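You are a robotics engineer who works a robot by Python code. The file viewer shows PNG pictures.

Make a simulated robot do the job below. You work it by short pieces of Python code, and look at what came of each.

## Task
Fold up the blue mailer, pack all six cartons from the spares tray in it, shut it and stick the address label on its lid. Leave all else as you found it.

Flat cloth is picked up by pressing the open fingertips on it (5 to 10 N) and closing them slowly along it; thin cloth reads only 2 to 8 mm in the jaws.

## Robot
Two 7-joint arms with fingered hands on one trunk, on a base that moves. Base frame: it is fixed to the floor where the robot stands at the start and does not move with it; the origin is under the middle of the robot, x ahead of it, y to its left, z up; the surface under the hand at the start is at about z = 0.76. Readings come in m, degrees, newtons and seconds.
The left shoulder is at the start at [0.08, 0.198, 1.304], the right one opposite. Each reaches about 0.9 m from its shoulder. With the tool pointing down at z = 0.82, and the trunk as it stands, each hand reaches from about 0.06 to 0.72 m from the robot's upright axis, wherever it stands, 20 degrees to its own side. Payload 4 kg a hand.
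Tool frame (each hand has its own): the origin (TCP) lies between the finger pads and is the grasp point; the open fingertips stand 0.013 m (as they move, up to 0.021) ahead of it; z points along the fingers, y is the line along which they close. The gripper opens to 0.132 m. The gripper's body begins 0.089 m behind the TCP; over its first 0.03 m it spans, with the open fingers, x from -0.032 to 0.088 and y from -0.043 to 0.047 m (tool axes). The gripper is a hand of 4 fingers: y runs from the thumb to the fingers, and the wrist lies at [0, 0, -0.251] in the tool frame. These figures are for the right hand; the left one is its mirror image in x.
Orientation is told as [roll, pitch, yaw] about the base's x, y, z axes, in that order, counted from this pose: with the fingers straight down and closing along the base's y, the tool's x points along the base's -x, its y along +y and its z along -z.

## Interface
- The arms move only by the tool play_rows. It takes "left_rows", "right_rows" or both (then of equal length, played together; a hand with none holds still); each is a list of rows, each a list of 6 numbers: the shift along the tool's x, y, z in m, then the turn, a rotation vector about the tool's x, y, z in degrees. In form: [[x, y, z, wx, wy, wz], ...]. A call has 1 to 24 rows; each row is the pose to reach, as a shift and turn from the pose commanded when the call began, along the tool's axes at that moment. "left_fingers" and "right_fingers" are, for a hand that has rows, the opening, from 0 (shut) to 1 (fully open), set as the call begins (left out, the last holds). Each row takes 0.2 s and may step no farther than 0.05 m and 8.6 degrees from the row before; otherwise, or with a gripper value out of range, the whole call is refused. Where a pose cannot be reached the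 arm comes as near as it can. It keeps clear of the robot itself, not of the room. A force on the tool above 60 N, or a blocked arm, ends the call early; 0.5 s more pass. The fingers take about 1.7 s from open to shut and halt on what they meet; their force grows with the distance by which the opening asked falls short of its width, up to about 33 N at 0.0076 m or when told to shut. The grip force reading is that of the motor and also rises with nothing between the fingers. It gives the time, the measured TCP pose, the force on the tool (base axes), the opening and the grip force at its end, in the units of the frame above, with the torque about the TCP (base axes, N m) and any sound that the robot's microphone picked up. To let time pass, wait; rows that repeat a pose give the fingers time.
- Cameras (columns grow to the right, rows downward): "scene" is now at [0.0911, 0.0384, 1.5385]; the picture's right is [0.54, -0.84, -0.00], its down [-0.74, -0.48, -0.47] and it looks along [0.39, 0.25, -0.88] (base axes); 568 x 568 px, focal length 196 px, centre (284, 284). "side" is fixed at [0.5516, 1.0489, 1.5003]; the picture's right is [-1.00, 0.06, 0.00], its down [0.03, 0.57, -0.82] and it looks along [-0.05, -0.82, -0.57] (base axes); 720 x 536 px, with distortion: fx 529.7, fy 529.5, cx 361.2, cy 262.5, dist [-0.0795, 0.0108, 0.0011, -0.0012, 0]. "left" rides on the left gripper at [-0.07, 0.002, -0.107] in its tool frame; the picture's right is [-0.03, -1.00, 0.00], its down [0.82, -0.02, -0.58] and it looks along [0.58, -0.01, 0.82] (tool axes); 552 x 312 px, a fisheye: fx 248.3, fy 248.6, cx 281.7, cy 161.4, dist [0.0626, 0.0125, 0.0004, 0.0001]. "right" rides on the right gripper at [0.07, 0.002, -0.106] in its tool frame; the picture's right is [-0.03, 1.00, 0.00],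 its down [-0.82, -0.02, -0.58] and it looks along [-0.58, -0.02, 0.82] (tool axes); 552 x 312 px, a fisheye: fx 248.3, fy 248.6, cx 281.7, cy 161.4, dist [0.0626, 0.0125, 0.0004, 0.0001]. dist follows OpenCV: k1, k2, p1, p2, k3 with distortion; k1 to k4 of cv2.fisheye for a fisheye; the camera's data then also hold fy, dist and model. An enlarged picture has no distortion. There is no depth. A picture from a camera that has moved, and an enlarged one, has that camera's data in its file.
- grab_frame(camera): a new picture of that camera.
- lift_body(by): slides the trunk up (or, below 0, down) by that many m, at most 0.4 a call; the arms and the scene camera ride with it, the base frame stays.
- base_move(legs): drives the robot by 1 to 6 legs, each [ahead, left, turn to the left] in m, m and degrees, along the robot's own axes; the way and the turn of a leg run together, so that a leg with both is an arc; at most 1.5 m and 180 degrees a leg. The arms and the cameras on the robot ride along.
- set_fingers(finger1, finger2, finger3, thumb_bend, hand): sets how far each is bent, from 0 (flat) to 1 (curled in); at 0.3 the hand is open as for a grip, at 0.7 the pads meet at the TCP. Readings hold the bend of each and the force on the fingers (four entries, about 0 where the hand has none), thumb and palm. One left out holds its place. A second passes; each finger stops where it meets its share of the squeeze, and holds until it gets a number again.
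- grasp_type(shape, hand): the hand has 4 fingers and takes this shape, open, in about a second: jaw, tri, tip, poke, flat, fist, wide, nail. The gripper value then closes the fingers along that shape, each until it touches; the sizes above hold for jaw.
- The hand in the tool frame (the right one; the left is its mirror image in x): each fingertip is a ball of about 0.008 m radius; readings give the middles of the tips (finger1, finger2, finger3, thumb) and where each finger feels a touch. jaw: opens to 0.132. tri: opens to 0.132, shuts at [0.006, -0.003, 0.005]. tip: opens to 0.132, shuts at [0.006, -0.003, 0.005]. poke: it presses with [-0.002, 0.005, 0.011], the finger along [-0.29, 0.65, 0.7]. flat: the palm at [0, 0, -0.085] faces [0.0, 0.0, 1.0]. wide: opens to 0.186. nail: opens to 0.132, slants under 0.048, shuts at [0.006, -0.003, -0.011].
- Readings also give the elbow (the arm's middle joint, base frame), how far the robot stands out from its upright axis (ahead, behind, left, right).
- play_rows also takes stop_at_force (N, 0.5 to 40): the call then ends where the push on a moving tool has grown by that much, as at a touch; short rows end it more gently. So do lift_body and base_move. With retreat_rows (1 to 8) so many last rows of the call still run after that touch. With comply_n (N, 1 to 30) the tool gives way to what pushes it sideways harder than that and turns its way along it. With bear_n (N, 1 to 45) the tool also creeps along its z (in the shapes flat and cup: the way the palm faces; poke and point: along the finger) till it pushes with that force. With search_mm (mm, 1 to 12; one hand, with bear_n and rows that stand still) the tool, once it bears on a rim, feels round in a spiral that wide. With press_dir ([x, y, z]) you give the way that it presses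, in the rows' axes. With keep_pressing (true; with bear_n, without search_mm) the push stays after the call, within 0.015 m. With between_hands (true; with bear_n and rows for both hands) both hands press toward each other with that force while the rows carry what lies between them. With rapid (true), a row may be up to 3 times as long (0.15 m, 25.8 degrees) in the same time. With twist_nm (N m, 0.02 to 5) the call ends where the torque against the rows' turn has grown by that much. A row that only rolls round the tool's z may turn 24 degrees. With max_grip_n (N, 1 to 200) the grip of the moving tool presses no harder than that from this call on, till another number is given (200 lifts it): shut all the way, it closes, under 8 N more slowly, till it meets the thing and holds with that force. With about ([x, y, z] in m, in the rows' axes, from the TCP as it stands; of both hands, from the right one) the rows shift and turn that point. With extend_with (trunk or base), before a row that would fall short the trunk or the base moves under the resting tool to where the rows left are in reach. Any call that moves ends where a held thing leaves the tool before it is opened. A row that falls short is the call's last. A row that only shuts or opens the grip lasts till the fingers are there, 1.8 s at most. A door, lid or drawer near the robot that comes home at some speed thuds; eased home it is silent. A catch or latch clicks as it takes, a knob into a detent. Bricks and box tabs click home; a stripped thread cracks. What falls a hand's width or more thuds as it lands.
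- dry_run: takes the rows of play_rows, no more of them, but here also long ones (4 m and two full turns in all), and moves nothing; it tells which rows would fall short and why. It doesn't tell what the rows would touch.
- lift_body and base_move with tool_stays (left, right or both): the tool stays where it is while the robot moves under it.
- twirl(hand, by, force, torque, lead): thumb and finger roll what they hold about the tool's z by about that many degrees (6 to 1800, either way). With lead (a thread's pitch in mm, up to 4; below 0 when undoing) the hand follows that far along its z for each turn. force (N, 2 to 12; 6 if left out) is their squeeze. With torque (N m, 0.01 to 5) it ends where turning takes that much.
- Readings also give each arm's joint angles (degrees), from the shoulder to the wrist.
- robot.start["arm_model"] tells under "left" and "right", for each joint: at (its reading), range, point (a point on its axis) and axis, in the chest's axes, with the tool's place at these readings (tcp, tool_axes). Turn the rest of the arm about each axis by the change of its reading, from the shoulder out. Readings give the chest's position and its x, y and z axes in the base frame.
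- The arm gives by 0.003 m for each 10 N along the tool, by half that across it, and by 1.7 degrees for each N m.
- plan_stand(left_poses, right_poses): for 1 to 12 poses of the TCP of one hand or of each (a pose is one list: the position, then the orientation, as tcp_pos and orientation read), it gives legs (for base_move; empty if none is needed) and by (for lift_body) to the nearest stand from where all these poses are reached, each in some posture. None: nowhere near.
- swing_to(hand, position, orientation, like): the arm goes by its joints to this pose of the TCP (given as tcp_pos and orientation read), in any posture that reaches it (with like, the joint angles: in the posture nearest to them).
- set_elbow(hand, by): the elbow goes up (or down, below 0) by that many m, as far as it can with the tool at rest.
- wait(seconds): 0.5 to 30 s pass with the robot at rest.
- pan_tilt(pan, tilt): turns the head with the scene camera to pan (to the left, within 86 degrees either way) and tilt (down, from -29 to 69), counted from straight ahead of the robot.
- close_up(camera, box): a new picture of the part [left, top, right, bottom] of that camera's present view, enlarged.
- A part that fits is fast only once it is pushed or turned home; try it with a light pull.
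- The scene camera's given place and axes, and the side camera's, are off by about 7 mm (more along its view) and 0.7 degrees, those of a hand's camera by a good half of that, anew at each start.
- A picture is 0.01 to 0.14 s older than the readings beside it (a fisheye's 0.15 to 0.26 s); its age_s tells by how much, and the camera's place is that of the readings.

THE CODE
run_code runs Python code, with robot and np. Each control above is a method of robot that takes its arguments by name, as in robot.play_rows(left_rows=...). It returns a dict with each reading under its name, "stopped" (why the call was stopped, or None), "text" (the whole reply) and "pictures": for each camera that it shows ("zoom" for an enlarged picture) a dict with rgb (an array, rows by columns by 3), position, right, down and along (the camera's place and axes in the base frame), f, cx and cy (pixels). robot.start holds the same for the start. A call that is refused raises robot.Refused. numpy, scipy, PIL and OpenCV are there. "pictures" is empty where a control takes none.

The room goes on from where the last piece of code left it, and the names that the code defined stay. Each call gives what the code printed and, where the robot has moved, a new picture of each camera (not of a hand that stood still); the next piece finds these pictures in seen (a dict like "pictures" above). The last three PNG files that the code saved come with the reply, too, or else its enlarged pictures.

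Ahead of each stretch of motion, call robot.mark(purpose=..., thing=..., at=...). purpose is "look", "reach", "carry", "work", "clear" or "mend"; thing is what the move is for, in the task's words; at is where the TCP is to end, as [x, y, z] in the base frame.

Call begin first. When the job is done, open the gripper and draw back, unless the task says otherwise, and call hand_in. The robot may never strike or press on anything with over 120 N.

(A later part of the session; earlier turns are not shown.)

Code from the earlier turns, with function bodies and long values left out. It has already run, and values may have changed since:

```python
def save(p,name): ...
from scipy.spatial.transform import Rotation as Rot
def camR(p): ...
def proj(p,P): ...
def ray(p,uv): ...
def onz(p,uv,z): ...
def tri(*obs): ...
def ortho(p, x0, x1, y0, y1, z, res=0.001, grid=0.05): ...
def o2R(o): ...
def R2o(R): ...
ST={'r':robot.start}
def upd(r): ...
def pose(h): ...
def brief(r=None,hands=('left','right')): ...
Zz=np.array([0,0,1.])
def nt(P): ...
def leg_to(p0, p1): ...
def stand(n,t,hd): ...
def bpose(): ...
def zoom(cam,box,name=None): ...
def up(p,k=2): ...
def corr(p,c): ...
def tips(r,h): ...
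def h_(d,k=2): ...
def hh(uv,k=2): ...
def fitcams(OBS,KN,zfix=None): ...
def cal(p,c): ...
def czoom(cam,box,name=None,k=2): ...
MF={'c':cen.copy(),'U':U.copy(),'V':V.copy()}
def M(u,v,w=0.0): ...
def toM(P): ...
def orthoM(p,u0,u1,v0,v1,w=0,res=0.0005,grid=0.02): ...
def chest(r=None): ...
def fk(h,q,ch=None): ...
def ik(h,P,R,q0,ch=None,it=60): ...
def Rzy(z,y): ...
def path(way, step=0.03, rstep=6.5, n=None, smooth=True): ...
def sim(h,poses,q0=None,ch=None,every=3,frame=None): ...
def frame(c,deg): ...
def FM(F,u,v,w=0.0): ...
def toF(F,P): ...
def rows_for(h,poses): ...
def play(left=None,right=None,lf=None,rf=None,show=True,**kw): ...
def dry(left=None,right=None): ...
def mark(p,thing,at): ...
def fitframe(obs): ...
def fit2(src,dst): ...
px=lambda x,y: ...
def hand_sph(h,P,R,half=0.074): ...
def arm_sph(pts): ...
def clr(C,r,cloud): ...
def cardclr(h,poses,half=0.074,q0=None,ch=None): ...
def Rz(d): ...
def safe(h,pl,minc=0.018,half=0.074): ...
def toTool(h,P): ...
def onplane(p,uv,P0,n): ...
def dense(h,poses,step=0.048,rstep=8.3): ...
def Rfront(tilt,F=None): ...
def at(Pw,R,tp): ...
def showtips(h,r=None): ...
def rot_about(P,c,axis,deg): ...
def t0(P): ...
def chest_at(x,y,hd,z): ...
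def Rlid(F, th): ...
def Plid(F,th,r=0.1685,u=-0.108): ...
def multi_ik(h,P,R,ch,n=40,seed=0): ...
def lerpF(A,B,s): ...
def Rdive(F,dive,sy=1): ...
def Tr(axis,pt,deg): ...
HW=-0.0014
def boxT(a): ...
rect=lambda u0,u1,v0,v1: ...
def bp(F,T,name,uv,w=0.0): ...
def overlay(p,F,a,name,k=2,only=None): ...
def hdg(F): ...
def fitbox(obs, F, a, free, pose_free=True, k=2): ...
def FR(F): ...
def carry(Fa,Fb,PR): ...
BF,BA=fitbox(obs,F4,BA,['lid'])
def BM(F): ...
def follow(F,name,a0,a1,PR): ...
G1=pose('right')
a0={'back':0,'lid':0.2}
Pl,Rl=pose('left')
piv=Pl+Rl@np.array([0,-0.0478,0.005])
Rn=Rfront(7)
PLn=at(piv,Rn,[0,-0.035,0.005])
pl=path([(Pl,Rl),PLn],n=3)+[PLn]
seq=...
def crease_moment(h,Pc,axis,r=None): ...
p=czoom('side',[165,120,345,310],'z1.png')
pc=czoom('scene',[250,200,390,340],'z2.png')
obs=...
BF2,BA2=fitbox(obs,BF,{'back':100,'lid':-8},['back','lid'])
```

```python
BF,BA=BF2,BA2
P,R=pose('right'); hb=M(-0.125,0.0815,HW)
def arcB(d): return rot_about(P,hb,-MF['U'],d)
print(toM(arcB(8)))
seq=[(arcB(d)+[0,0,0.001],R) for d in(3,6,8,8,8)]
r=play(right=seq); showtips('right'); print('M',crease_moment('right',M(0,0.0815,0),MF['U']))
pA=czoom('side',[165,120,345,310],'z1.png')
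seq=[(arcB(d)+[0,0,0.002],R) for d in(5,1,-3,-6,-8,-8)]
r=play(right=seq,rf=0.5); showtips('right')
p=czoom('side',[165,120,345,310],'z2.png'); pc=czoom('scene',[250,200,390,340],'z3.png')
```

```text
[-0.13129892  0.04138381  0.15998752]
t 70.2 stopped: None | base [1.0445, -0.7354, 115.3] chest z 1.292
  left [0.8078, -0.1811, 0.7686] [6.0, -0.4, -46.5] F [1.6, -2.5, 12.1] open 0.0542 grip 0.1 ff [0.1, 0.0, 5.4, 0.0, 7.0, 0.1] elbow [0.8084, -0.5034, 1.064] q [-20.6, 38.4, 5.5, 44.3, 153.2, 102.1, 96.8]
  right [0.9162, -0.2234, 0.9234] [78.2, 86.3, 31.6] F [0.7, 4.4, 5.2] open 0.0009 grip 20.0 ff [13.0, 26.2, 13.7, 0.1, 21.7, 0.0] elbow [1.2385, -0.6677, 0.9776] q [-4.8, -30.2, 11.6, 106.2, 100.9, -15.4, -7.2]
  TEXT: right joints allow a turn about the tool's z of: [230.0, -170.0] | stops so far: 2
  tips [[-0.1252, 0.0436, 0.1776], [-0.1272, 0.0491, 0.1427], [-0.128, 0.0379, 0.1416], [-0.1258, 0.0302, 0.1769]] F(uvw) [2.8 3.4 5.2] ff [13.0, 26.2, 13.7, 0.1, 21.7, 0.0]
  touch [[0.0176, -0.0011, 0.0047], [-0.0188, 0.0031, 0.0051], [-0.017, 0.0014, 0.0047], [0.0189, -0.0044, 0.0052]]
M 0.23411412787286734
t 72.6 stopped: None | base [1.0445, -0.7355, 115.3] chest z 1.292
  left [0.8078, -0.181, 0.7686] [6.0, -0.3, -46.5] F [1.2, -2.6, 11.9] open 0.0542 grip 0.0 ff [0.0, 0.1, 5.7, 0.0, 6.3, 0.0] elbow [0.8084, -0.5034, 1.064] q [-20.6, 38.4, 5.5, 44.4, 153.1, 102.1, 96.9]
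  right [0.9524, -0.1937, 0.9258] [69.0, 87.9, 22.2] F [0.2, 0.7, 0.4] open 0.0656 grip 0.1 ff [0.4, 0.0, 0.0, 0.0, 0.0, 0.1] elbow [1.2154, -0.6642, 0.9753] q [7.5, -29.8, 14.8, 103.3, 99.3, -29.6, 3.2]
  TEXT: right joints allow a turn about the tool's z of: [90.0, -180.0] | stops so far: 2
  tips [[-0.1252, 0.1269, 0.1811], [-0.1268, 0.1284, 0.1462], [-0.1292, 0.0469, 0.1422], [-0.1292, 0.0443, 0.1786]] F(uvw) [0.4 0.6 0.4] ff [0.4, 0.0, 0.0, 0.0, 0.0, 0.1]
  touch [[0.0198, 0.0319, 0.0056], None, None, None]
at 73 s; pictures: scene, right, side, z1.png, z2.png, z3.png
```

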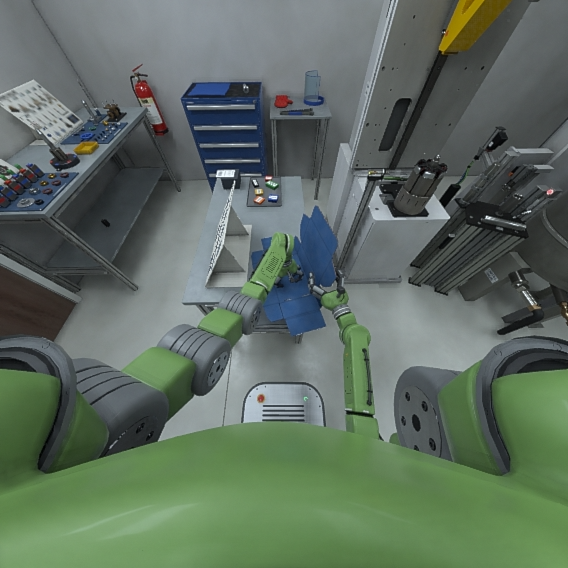

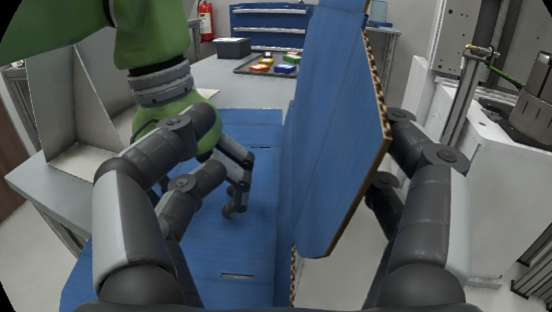

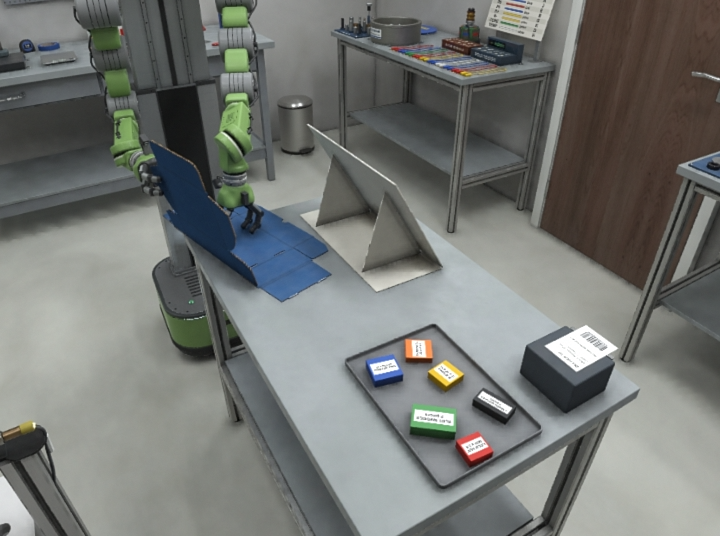

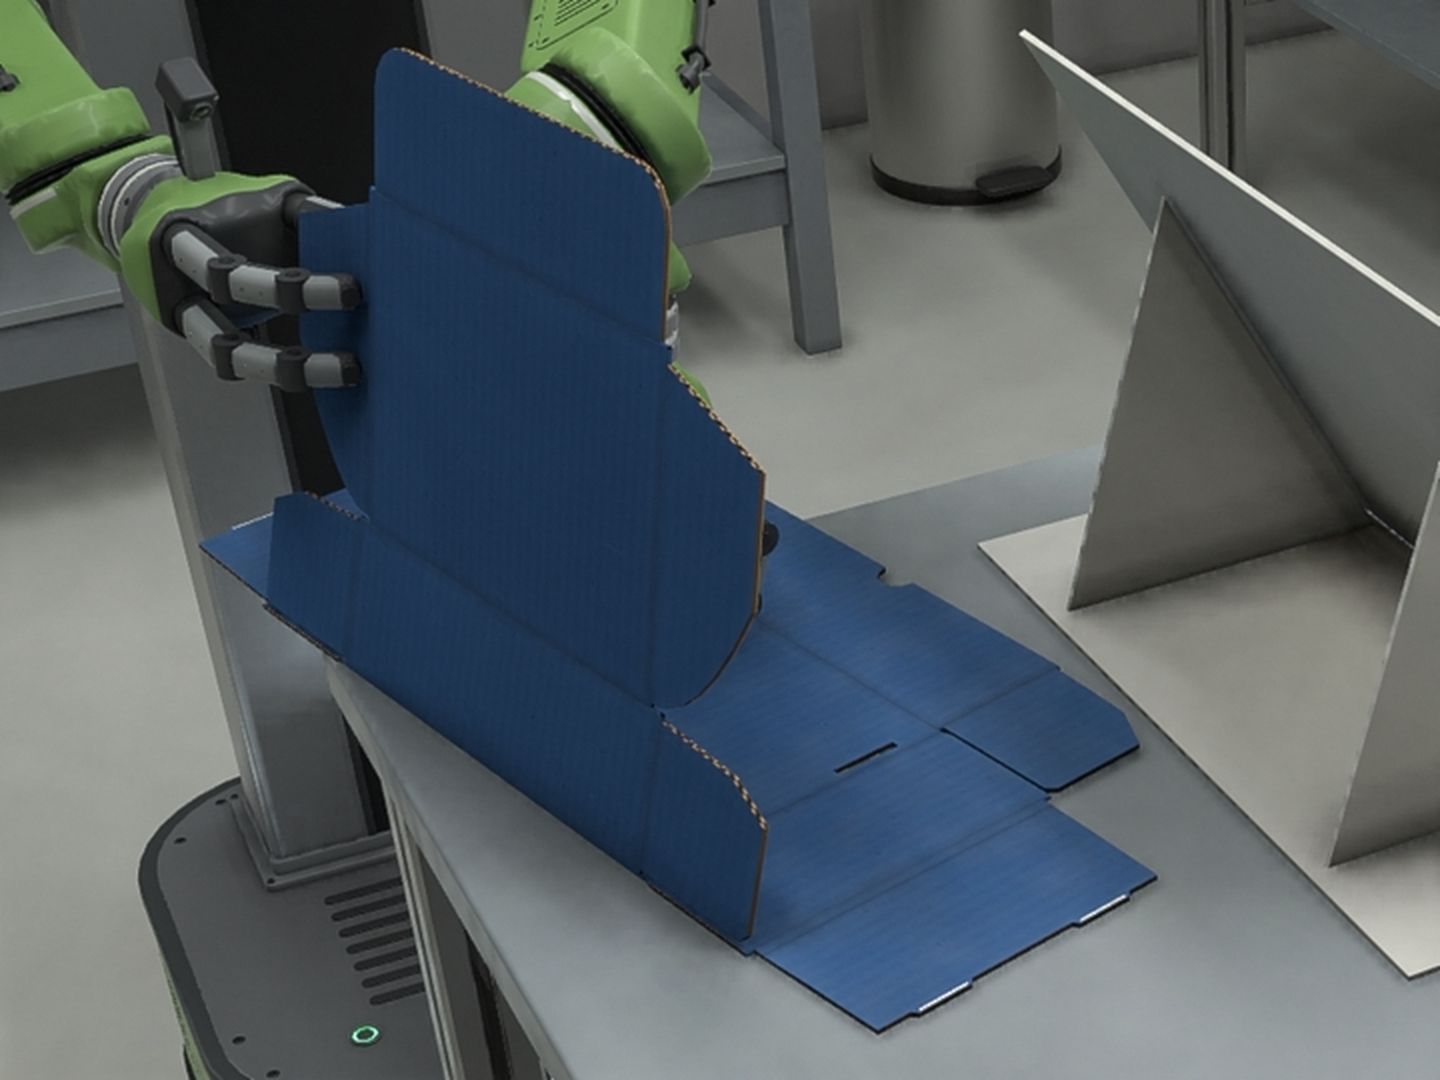

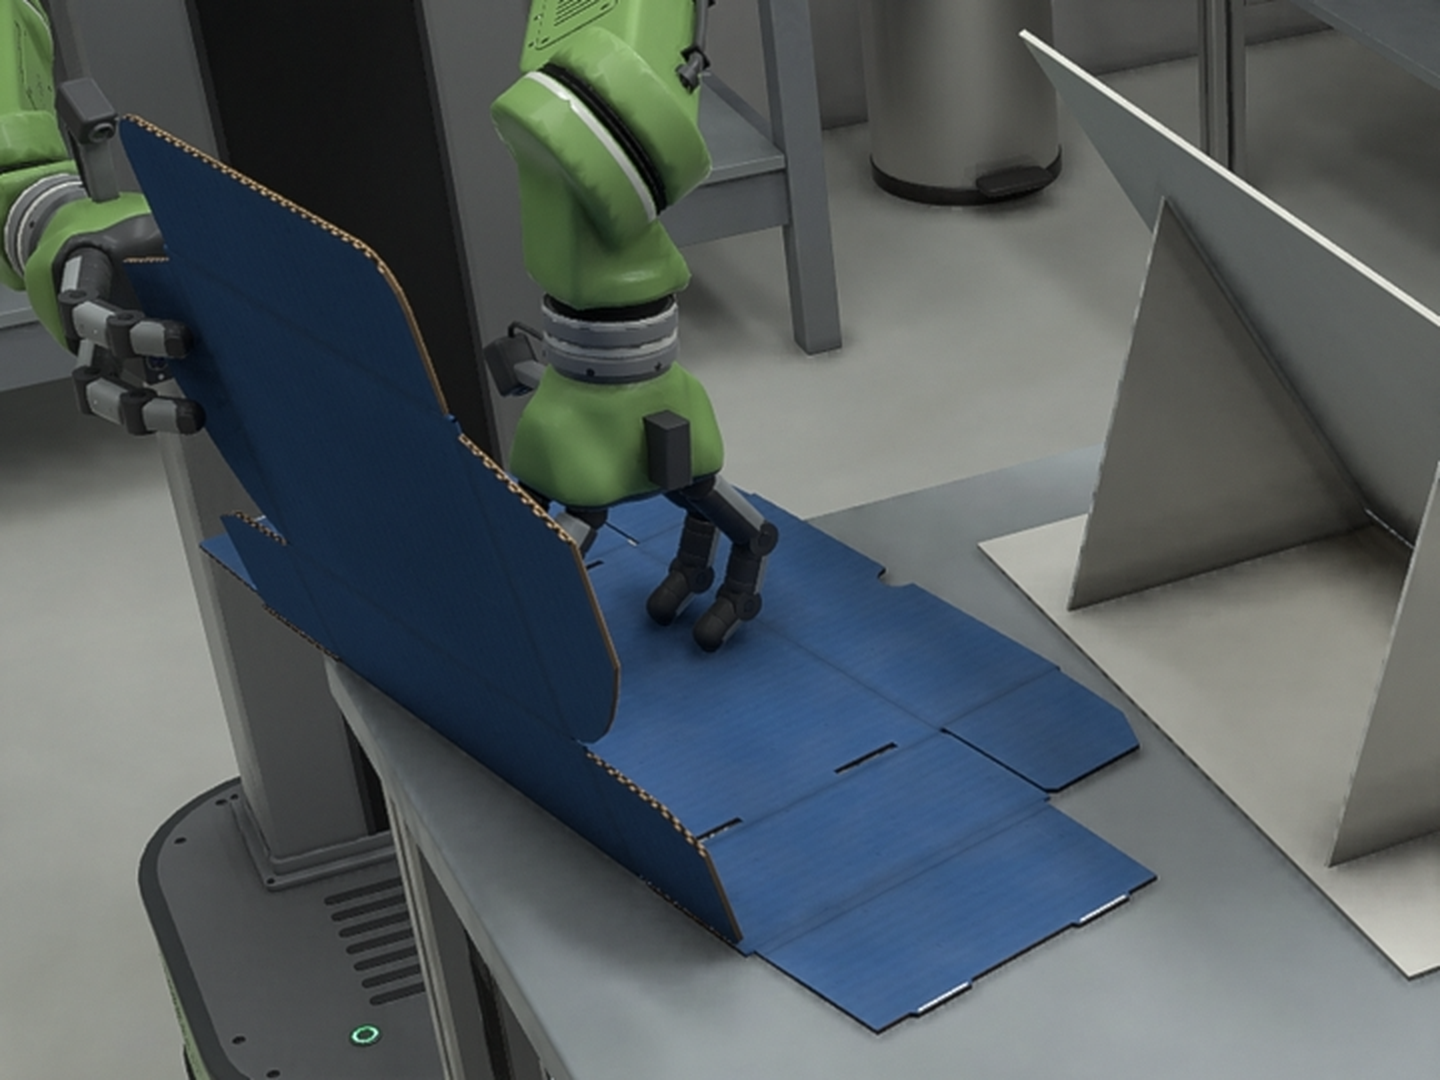

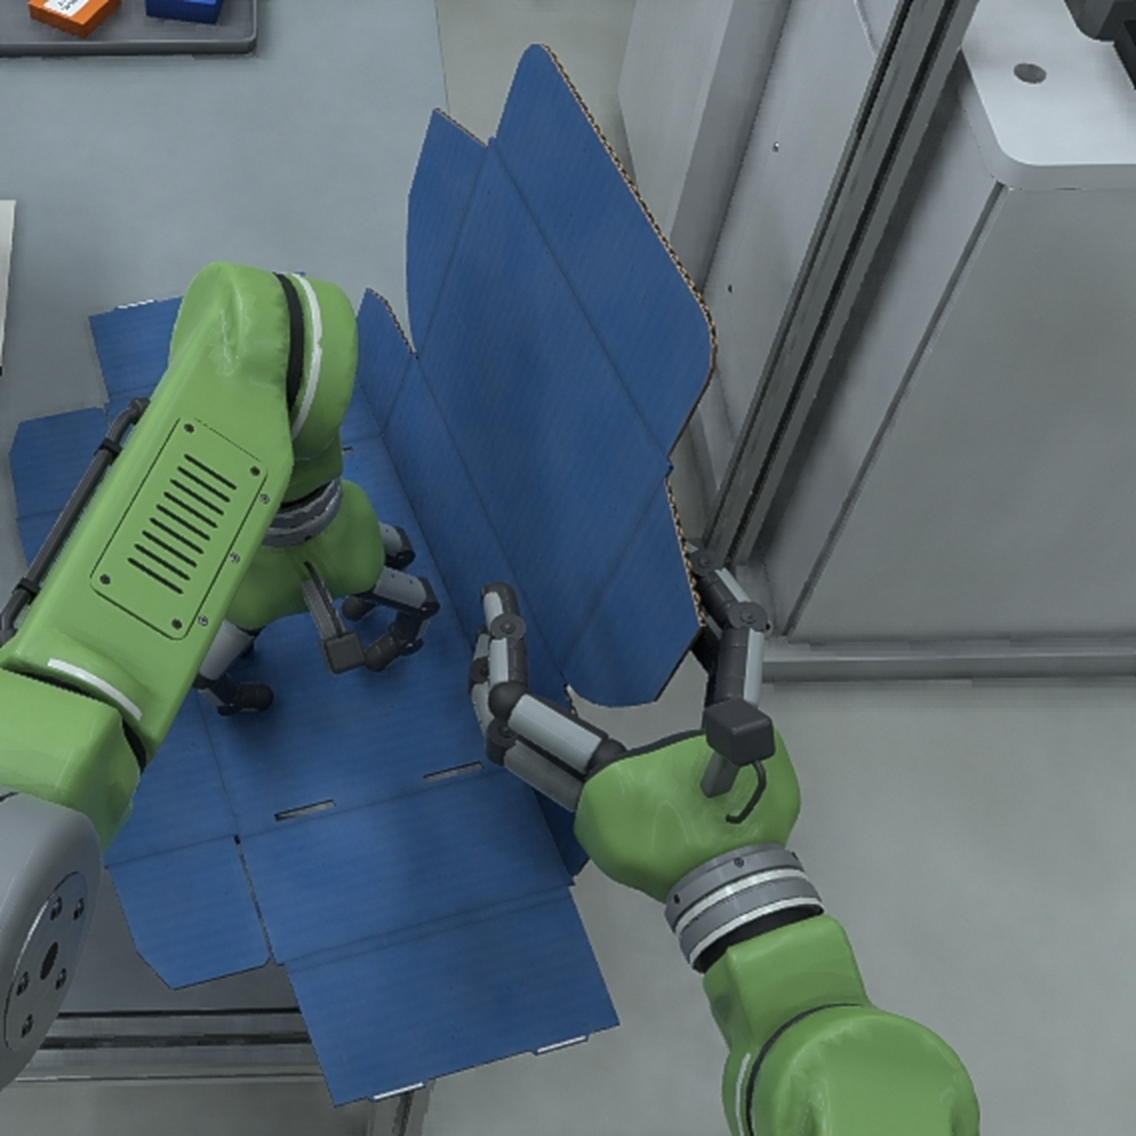

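```python
oA=[(pA,(766,826),'eBL',(.2,.139)),(pA,(661,713),'back',(.123,.157)),(pA,(669,347),'lid',(.115,.317)),(pA,(763,472),'dL',(.181,.287)),(pA,(756,612),'dL',(.181,.228)),(pA,(372,187),'lid',(-.115,.317)),(pA,(275,497),'eBR',(-.2,.139))]
fitbox(oA,BF,BA,['back','lid'],False)
oB=[(p,(703,849),'eBL',(.2,.139)),(p,(581,742),'back',(.123,.157)),(p,(452,418),'lid',(.115,.317)),(p,(576,545),'dL',(.181,.287)),(p,(617,663),'dL',(.181,.228)),(p,(222,517),'eBR',(-.2,.139)),(pc,(437,110),'dL',(.181,.287)),(pc,(670,467),'lid',(-.115,.317)),(pc,(369,289),'eBL',(.2,.139))]
_,BA=fitbox(oB,BF,BA,['back','lid'],False)
```

```text
centre(M0) [-0.1792  0.0283] hdg 131.5 {'back': np.float64(106.6), 'lid': np.float64(-4.7)} res mm [1.4 1.7 0.5 0.5 0.8 0.5 0.9]
centre(M0) [-0.1792  0.0283] hdg 131.5 {'back': np.float64(77.9), 'lid': np.float64(2.4)} res mm [3.  3.3 1.5 0.7 1.5 0.8 1.4 1.1 0.1]
at 73 s; pictures: none, as the robot has not moved
```

```python
T=boxT(BA); th=BA['back']+BA['lid']
Pg=bp(BF,T,'lid',(-0.118,0.245),0.0)
nl=np.cos(np.radians(th))*Zz-np.sin(np.radians(th))*MF['V']     # lid's inner normal
def Rpin(thd,dive):
    R=Rlid(MF,thd); return R@Rot.from_euler('y',-dive,degrees=True).as_matrix()
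Rg=Rpin(th,15); print(np.round(Rg[:,2]@BM(MF),2))
P,R=pose('right')
mark('reach','blue mailer lid',Pg)
pr=path([(P,R),(Pg,Rg)],n=5); dry(right=pr)
r=play(right=pr+[pr[-1]]*2,rf=0.0,max_grip_n=25); showtips('right')
Pl,Rl=pose('left'); to=np.array([0,-0.0345,-0.005]); print(ST['r']['left_fingertips'])
to=np.mean(np.array(ST['r']['left_fingertips'])[2:],0)
PH=at(M(-0.04,-0.145,0.012),Rfront(12),to)
pl=path([(Pl,Rl),(Pl+[0,0,0.015]-0.015*MF['V'],Rl),(PH[0]+[0,0,0.01]+0.012*MF['V'],PH[1]),PH],n=6)
mark('reach','blue mailer front wall',PH[0])
if safe('left',pl,half=0.05):
    r=play(left=pl); r=play(left=[pose('left')]*5,bear_n=13,keep_pressing=True); showtips('left'); showtips('right')
    p=czoom('side',[165,120,345,310]); overlay(p,BF,BA,'z1.png')
```

```text
[ 0.97 -0.04 -0.26]
every row is in reach
right fingertips at the last pose, as now bent (base frame): [[0.984, -0.13, 0.931], [0.987, -0.141, 0.897], [0.927, -0.194, 0.91], [0.925, -0.184, 0.945]]
t 74.5 stopped: None | base [1.0445, -0.7355, 115.3] chest z 1.2909
  left [0.8065, -0.1815, 0.7681] [6.1, -0.1, -46.5] F [0.4, -1.9, 11.4] open 0.0541 grip 0.1 ff [0.0, 0.0, 7.3, 0.0, 4.6, 0.0] elbow [0.8084, -0.5034, 1.064] q [-20.7, 38.3, 5.6, 44.5, 153.1, 102.1, 96.9]
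  right [0.9599, -0.1654, 0.9215] [-33.3, 72.3, -80.4] F [1.2, 0.3, 0.1] open 0.0178 grip 0.0 ff [0.1, 0.6, 0.1, 0.1, 0.0, 0.0] elbow [1.2016, -0.6389, 0.9898] q [11.2, -35.7, 36.1, 96.2, 65.2, -42.5, 54.5]
  TEXT: right joints allow a turn about the tool's z of: [30.0, -230.0] | stops so far: 2
  tips [[-0.1068, 0.137, 0.1702], [-0.1157, 0.1275, 0.1358], [-0.1159, 0.0925, 0.1421], [-0.1079, 0.0985, 0.1763]] F(uvw) [-0.6  1.1  0.1] ff [0.1, 0.6, 0.1, 0.1, 0.0, 0.0]
  touch [None, [-0.0182, 0.0115, 0.0057], None, None]
[[-0.0178, 0.0346, -0.0068], [0.0177, 0.0349, -0.0055], [0.0174, -0.0346, -0.007], [-0.0191, -0.0351, -0.0073]]
card clearance 0.046 every row is in reach
t 76.2 stopped: None | base [1.0445, -0.7355, 115.2] chest z 1.292
  left [0.7433, -0.2533, 0.7718] [12.7, 0.0, -48.4] F [0.0, 1.5, 2.2] open 0.0546 grip 0.1 ff [0.1, 0.0, 1.1, 0.0, 2.1, 0.0] elbow [0.7869, -0.5855, 1.0075] q [-9.5, 16.1, 16.4, 66.0, 154.1, 113.5, 79.6]
  right [0.9591, -0.1653, 0.9223] [-33.4, 72.1, -80.5] F [-0.8, -1.3, 0.8] open 0.0032 grip 25.1 ff [18.3, 20.2, 21.8, 0.0, 16.9, 0.0] elbow [1.2016, -0.6389, 0.9898] q [11.1, -35.8, 36.1, 96.3, 65.1, -42.5, 54.6]
  TEXT: left joints allow a turn about the tool's z of: [250.0, -90.0] | stops so far: 2
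t 77.7 stopped: None | base [1.0445, -0.7355, 115.3] chest z 1.292
  left [0.7432, -0.2533, 0.7717] [12.1, 0.1, -48.5] F [-0.1, -2.7, 15.3] open 0.0538 grip 0.1 ff [0.0, 0.0, 6.2, 0.0, 8.8, 0.0] elbow [0.7864, -0.5847, 1.0113] q [-9.7, 16.7, 16.2, 65.3, 153.6, 113.4, 79.7]
  right [0.9596, -0.1657, 0.9221] [-33.4, 72.1, -80.5] F [-1.0, 0.3, -0.7] open 0.0031 grip 24.8 ff [18.3, 20.2, 21.7, 0.0, 17.0, 0.0] elbow [1.2012, -0.6368, 0.9886] q [11.1, -35.7, 36.1, 96.1, 65.1, -42.4, 54.6]
  TEXT: left joints allow a turn about the tool's z of: [250.0, -90.0] | stops so far: 2
  tips [[-0.0568, -0.0765, 0.0221], [-0.0213, -0.076, 0.0209], [-0.0213, -0.1434, 0.0078], [-0.0571, -0.1439, 0.0075]] F(uvw) [-2.  -1.9 15.3] ff [0.0, 0.0, 6.2, 0.0, 8.8, 0.0]
  touch [None, None, [0.0186, -0.031, 0.0017], [-0.0202, -0.0307, 0.002]]
  tips [[-0.1095, 0.1264, 0.173], [-0.1186, 0.1198, 0.1391], [-0.1184, 0.1064, 0.1406], [-0.1103, 0.115, 0.1758]] F(uvw) [ 0.9 -0.6 -0.7] ff [18.3, 20.2, 21.7, 0.0, 17.0, 0.0]
  touch [[0.019, 0.0088, 0.0031], [-0.0169, 0.0064, 0.003], [-0.0185, 0.0029, 0.0026], [0.0176, 0.0055, 0.0019]]
at 78 s; pictures: scene, right, left, side, z1.png
```

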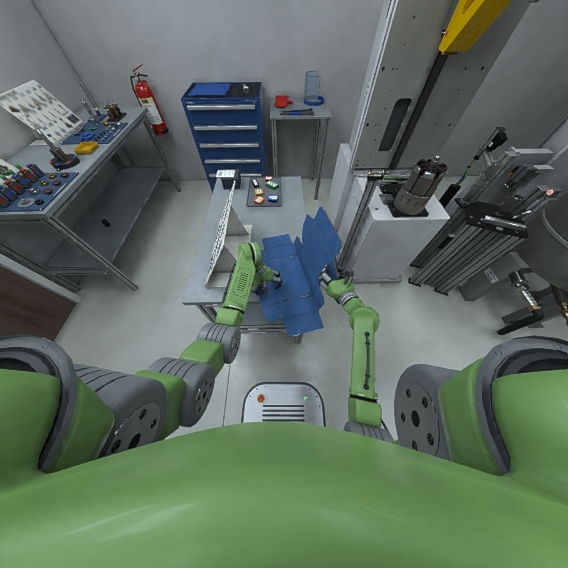

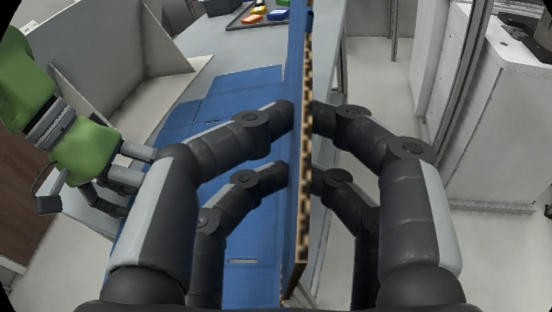

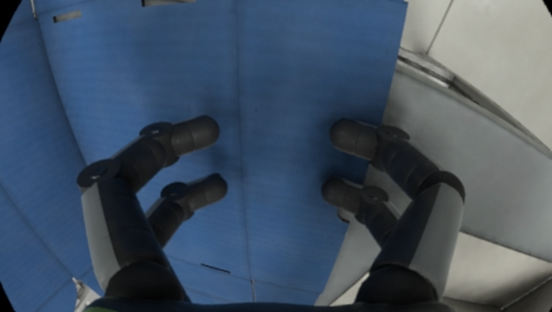

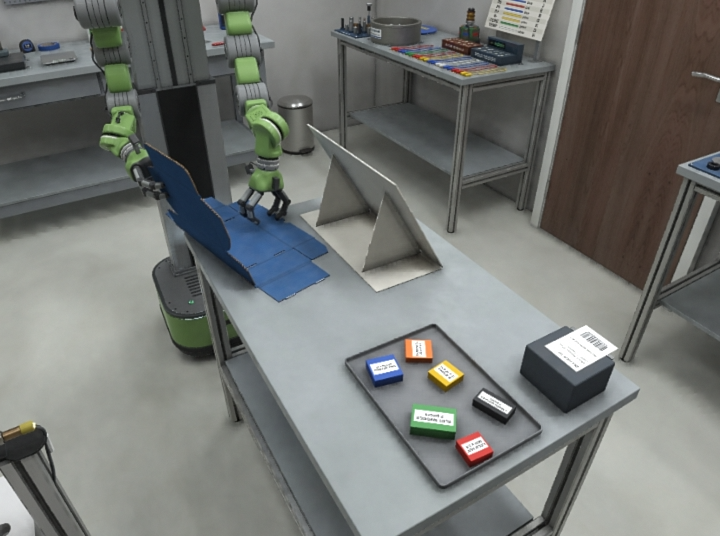

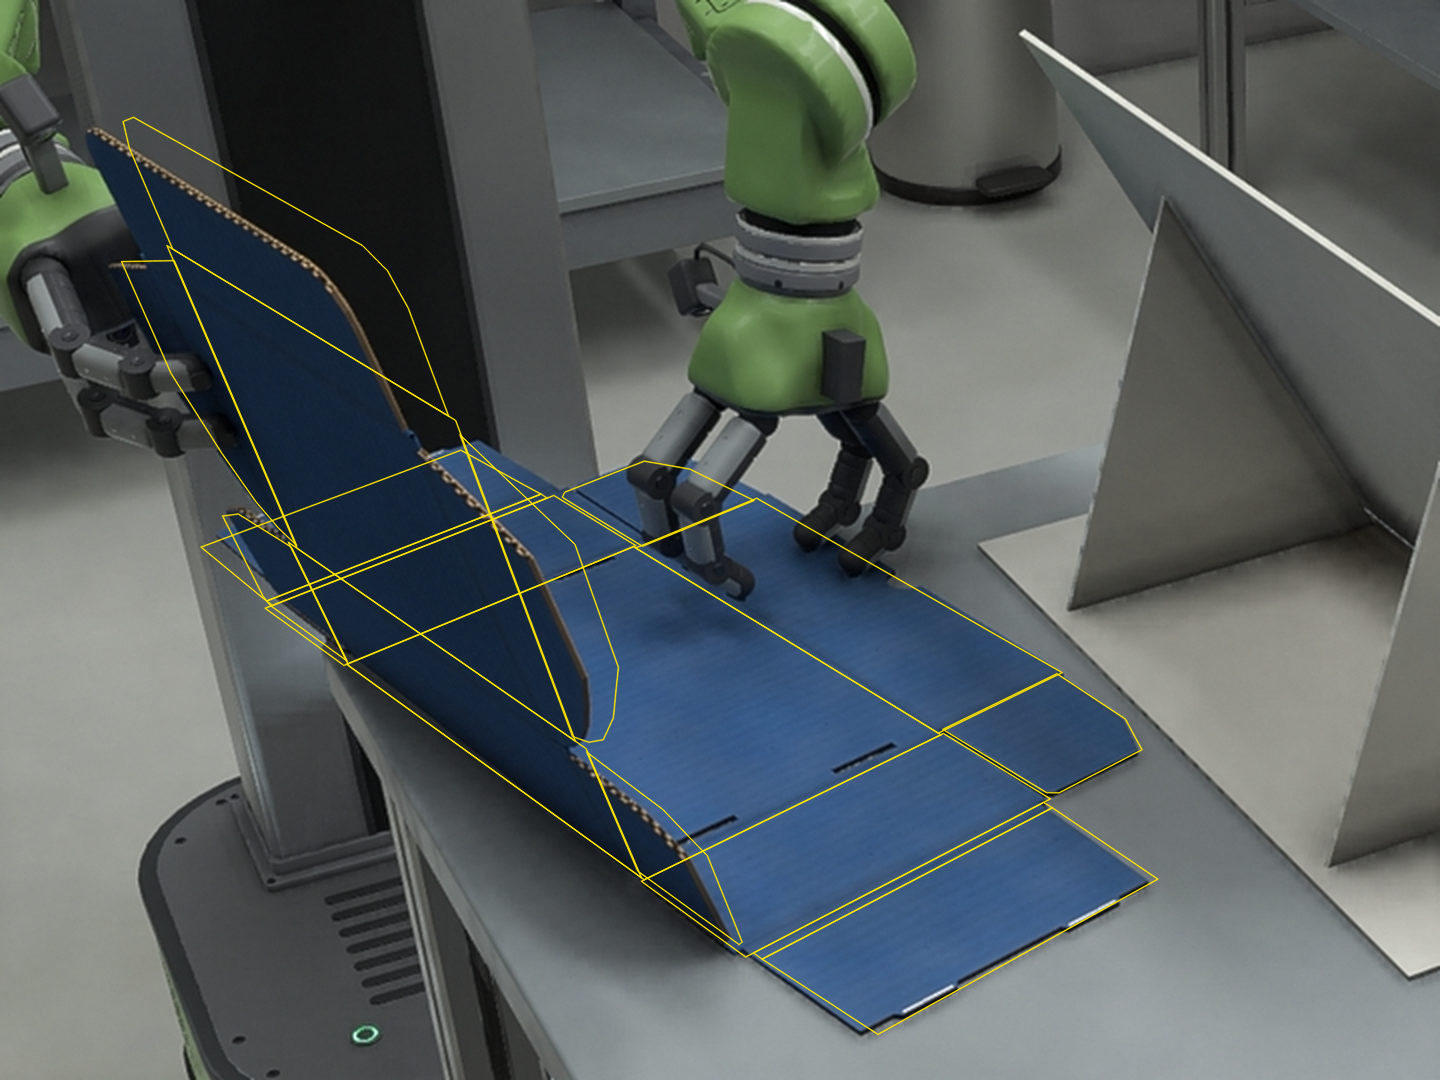

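```python
obs=[(p,(864,758),'base',(.1192,-.0431),0),(p,(708,829),'base',(.1192,.0431),0),(p,(862,1030),'CL',(.2806,.0757),0),(p,(1149,881),'CL',(.2806,-.0757),0),(p,(218,537),'CR',(-.2806,.0757),0),(p,(479,441),'CR',(-.2806,-.0757),0),(p,(1058,671),'front',(.123,-.157),0),
(p,(679,851),'eBL',(.2,.139)),(p,(568,745),'back',(.123,.157)),(p,(410,432),'lid',(.115,.317)),(p,(527,556),'dL',(.181,.287)),(p,(586,678),'dL',(.181,.228))]
BF,BA=fitbox(obs,BF,BA,['back','lid']); MF.update(BF)
G2=pose('right'); print(toM(G2[0]))
def lidpose(tb,tl,roll=0):
    P,R=follow(BF,'lid',BA,{'back':tb,'lid':tl},G2); return P,Rot.from_rotvec(MF['U']*np.radians(roll)).as_matrix()@R
seq=[lidpose(tb,tl,ro) for tb,tl,ro in[(79,0,0),(85,0,1),(91,-1,2),(97,-2,3),(103,-3,4),(109,-4,5),(115,-5,6),(120,-6,7),(124,-7,8),(127,-7,9),(128,-7,9),(128,-7,9),(128,-7,9)]]
o=sim('right',seq,every=3,frame=t0); t=robot.dry_run(right_rows=rows_for('right',seq))['text'].split('\n')[0]; print(t)
if t.startswith('every'):
    mark('work','blue mailer back wall',seq[-1][0])
    r=play(right=seq); showtips('right'); showtips('left'); print('M',crease_moment('right',M(0,0.0815,0),MF['U']))
    p=czoom('side',[165,120,345,310]); overlay(p,BF,{'back':128,'lid':-7},'z1.png')
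```

```text
centre(M0) [-0.1837  0.0257] hdg 129.8 {'back': np.float64(74.4), 'lid': np.float64(1.9)} res mm [0.6 2.2 1.2 1.2 2.8 0.9 2.5 3.6 1.4 0.9 1.2 1.4]
[-0.10961808  0.11828513  0.1586    ]
0 q [  8 -37  37  96  60 -40  56] err 0.000 tcp [-0.26   0.159  0.161] wrist [-0.489  0.24   0.226] elbow [-0.794  0.203  0.226]
3 q [ -7 -43  42  96  27 -26  69] err 0.000 tcp [-0.273  0.113  0.161] wrist [-0.506  0.179  0.229] elbow [-0.81   0.222  0.237]
6 q [-22 -41  40  95 -23 -24 108] err 0.000 tcp [-0.285  0.07   0.149] wrist [-0.522  0.122  0.215] elbow [-0.804  0.242  0.234]
9 q [-30 -36  32  95 -42 -31 125] err 0.000 tcp [-0.293  0.043  0.133] wrist [-0.531  0.088  0.197] elbow [-0.792  0.248  0.222]
12 q [-31 -35  32  95 -44 -32 126] err 0.000 tcp [-0.293  0.041  0.132] wrist [-0.532  0.085  0.195] elbow [-0.791  0.249  0.221]
every row is in reach
t 80.7 stopped: None | base [1.0445, -0.7355, 115.3] chest z 1.292
  left [0.7442, -0.2517, 0.7715] [12.3, 0.1, -48.7] F [0.7, -0.7, 12.1] open 0.0543 grip 0.1 ff [0.1, 0.1, 4.1, 0.1, 8.5, 0.1] elbow [0.7867, -0.5842, 1.0075] q [-9.8, 16.7, 16.2, 65.3, 153.7, 113.4, 79.7]
  right [0.8561, -0.251, 0.8974] [61.8, 58.6, 9.5] F [2.0, 1.6, 2.8] open 0.0031 grip 24.8 ff [14.7, 27.3, 16.0, 0.0, 22.3, 0.0] elbow [1.249, -0.6172, 0.9833] q [-32.0, -35.2, 30.9, 96.0, -46.0, -32.3, 126.8]
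  TEXT: right joints allow a turn about the tool's z of: [50.0, -350.0] | stops so far: 2
  tips [[-0.1019, -0.0138, 0.1538], [-0.1095, 0.0054, 0.1242], [-0.1111, -0.0063, 0.1187], [-0.1015, -0.0252, 0.1472]] F(uvw) [-0.   2.6  2.8] ff [14.7, 27.3, 16.0, 0.0, 22.3, 0.0]
  touch [[0.0186, 0.0058, 0.0033], [-0.0195, 0.0088, 0.0044], [-0.0173, 0.006, 0.0018], [0.0184, 0.0033, 0.002]]
  tips [[-0.0549, -0.0695, 0.022], [-0.0194, -0.0699, 0.0208], [-0.0204, -0.1389, 0.0071], [-0.0564, -0.1376, 0.0067]] F(uvw) [-1.   0.1 12.1] ff [0.1, 0.1, 4.1, 0.1, 8.5, 0.1]
  touch [None, None, [0.0176, -0.0327, 0.002], [-0.0223, -0.0312, 0.0017]]
M 0.21211974474859907
at 81 s; pictures: scene, right, side, z1.png
```

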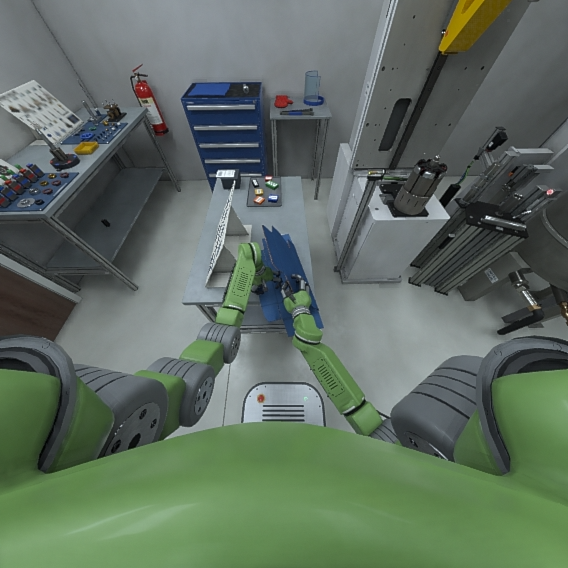

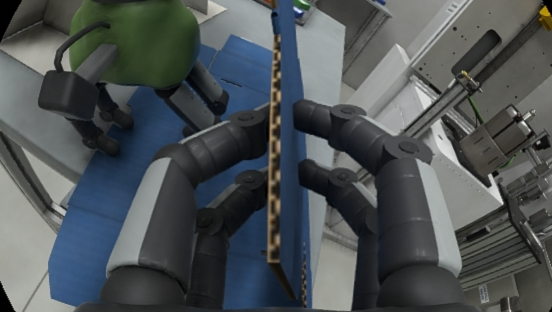

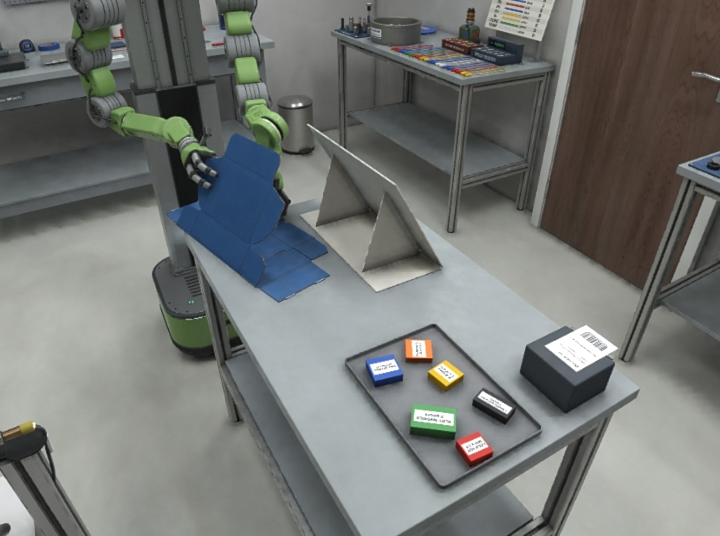

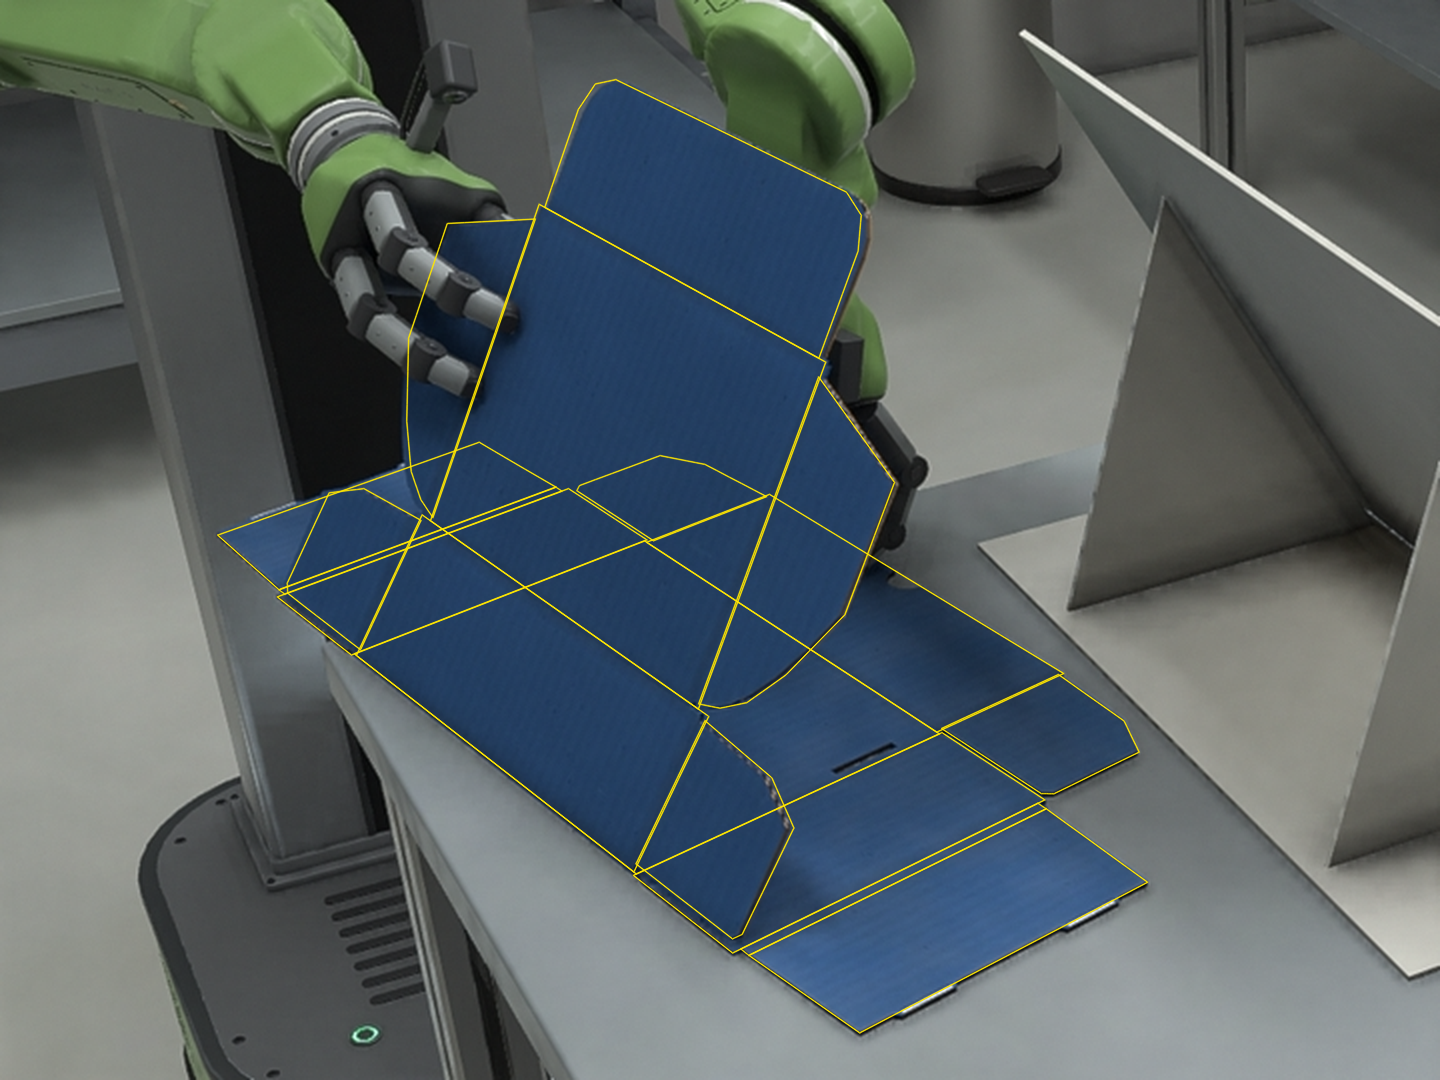

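```python
seq=[lidpose(tb,tl,ro) for tb,tl,ro in[(122,-6,7),(116,-5,5),(110,-3,3),(104,-2,1),(98,-1,0),(93,0,0),(88,0,0),(85,0,0),(85,0,0)]]
mark('clear','blue mailer lid',seq[-1][0])
r=play(right=seq,rf=0.45); showtips('right')
p=czoom('side',[165,120,345,310],'z1.png'); pc=czoom('scene',[250,200,390,340],'z2.png')
```

```text
t 83.0 stopped: None | base [1.0445, -0.7355, 115.3] chest z 1.292
  left [0.7437, -0.2513, 0.7713] [12.1, 0.3, -48.6] F [0.8, -0.4, 12.7] open 0.0541 grip 0.0 ff [0.1, 0.1, 6.3, 0.0, 6.7, 0.1] elbow [0.7867, -0.5842, 1.0075] q [-9.8, 16.8, 16.2, 65.3, 153.6, 113.2, 79.8]
  right [0.9419, -0.1819, 0.9223] [-7.7, 74.3, -56.1] F [0.8, -0.4, -0.7] open 0.0599 grip 0.0 ff [0.0, 0.1, 0.0, 0.1, 0.1, 0.1] elbow [1.2162, -0.6481, 0.9977] q [3.6, -41.3, 41.5, 94.9, 52.6, -33.3, 54.7]
  TEXT: right joints allow a turn about the tool's z of: [150.0, -230.0] | stops so far: 2
  tips [[-0.0998, 0.1327, 0.1736], [-0.1097, 0.1317, 0.1387], [-0.1124, 0.056, 0.142], [-0.1014, 0.057, 0.1768]] F(uvw) [-0.8  0.4 -0.7] ff [0.0, 0.1, 0.0, 0.1, 0.1, 0.1]
at 83 s; pictures: scene, right, side, z1.png, z2.png
```

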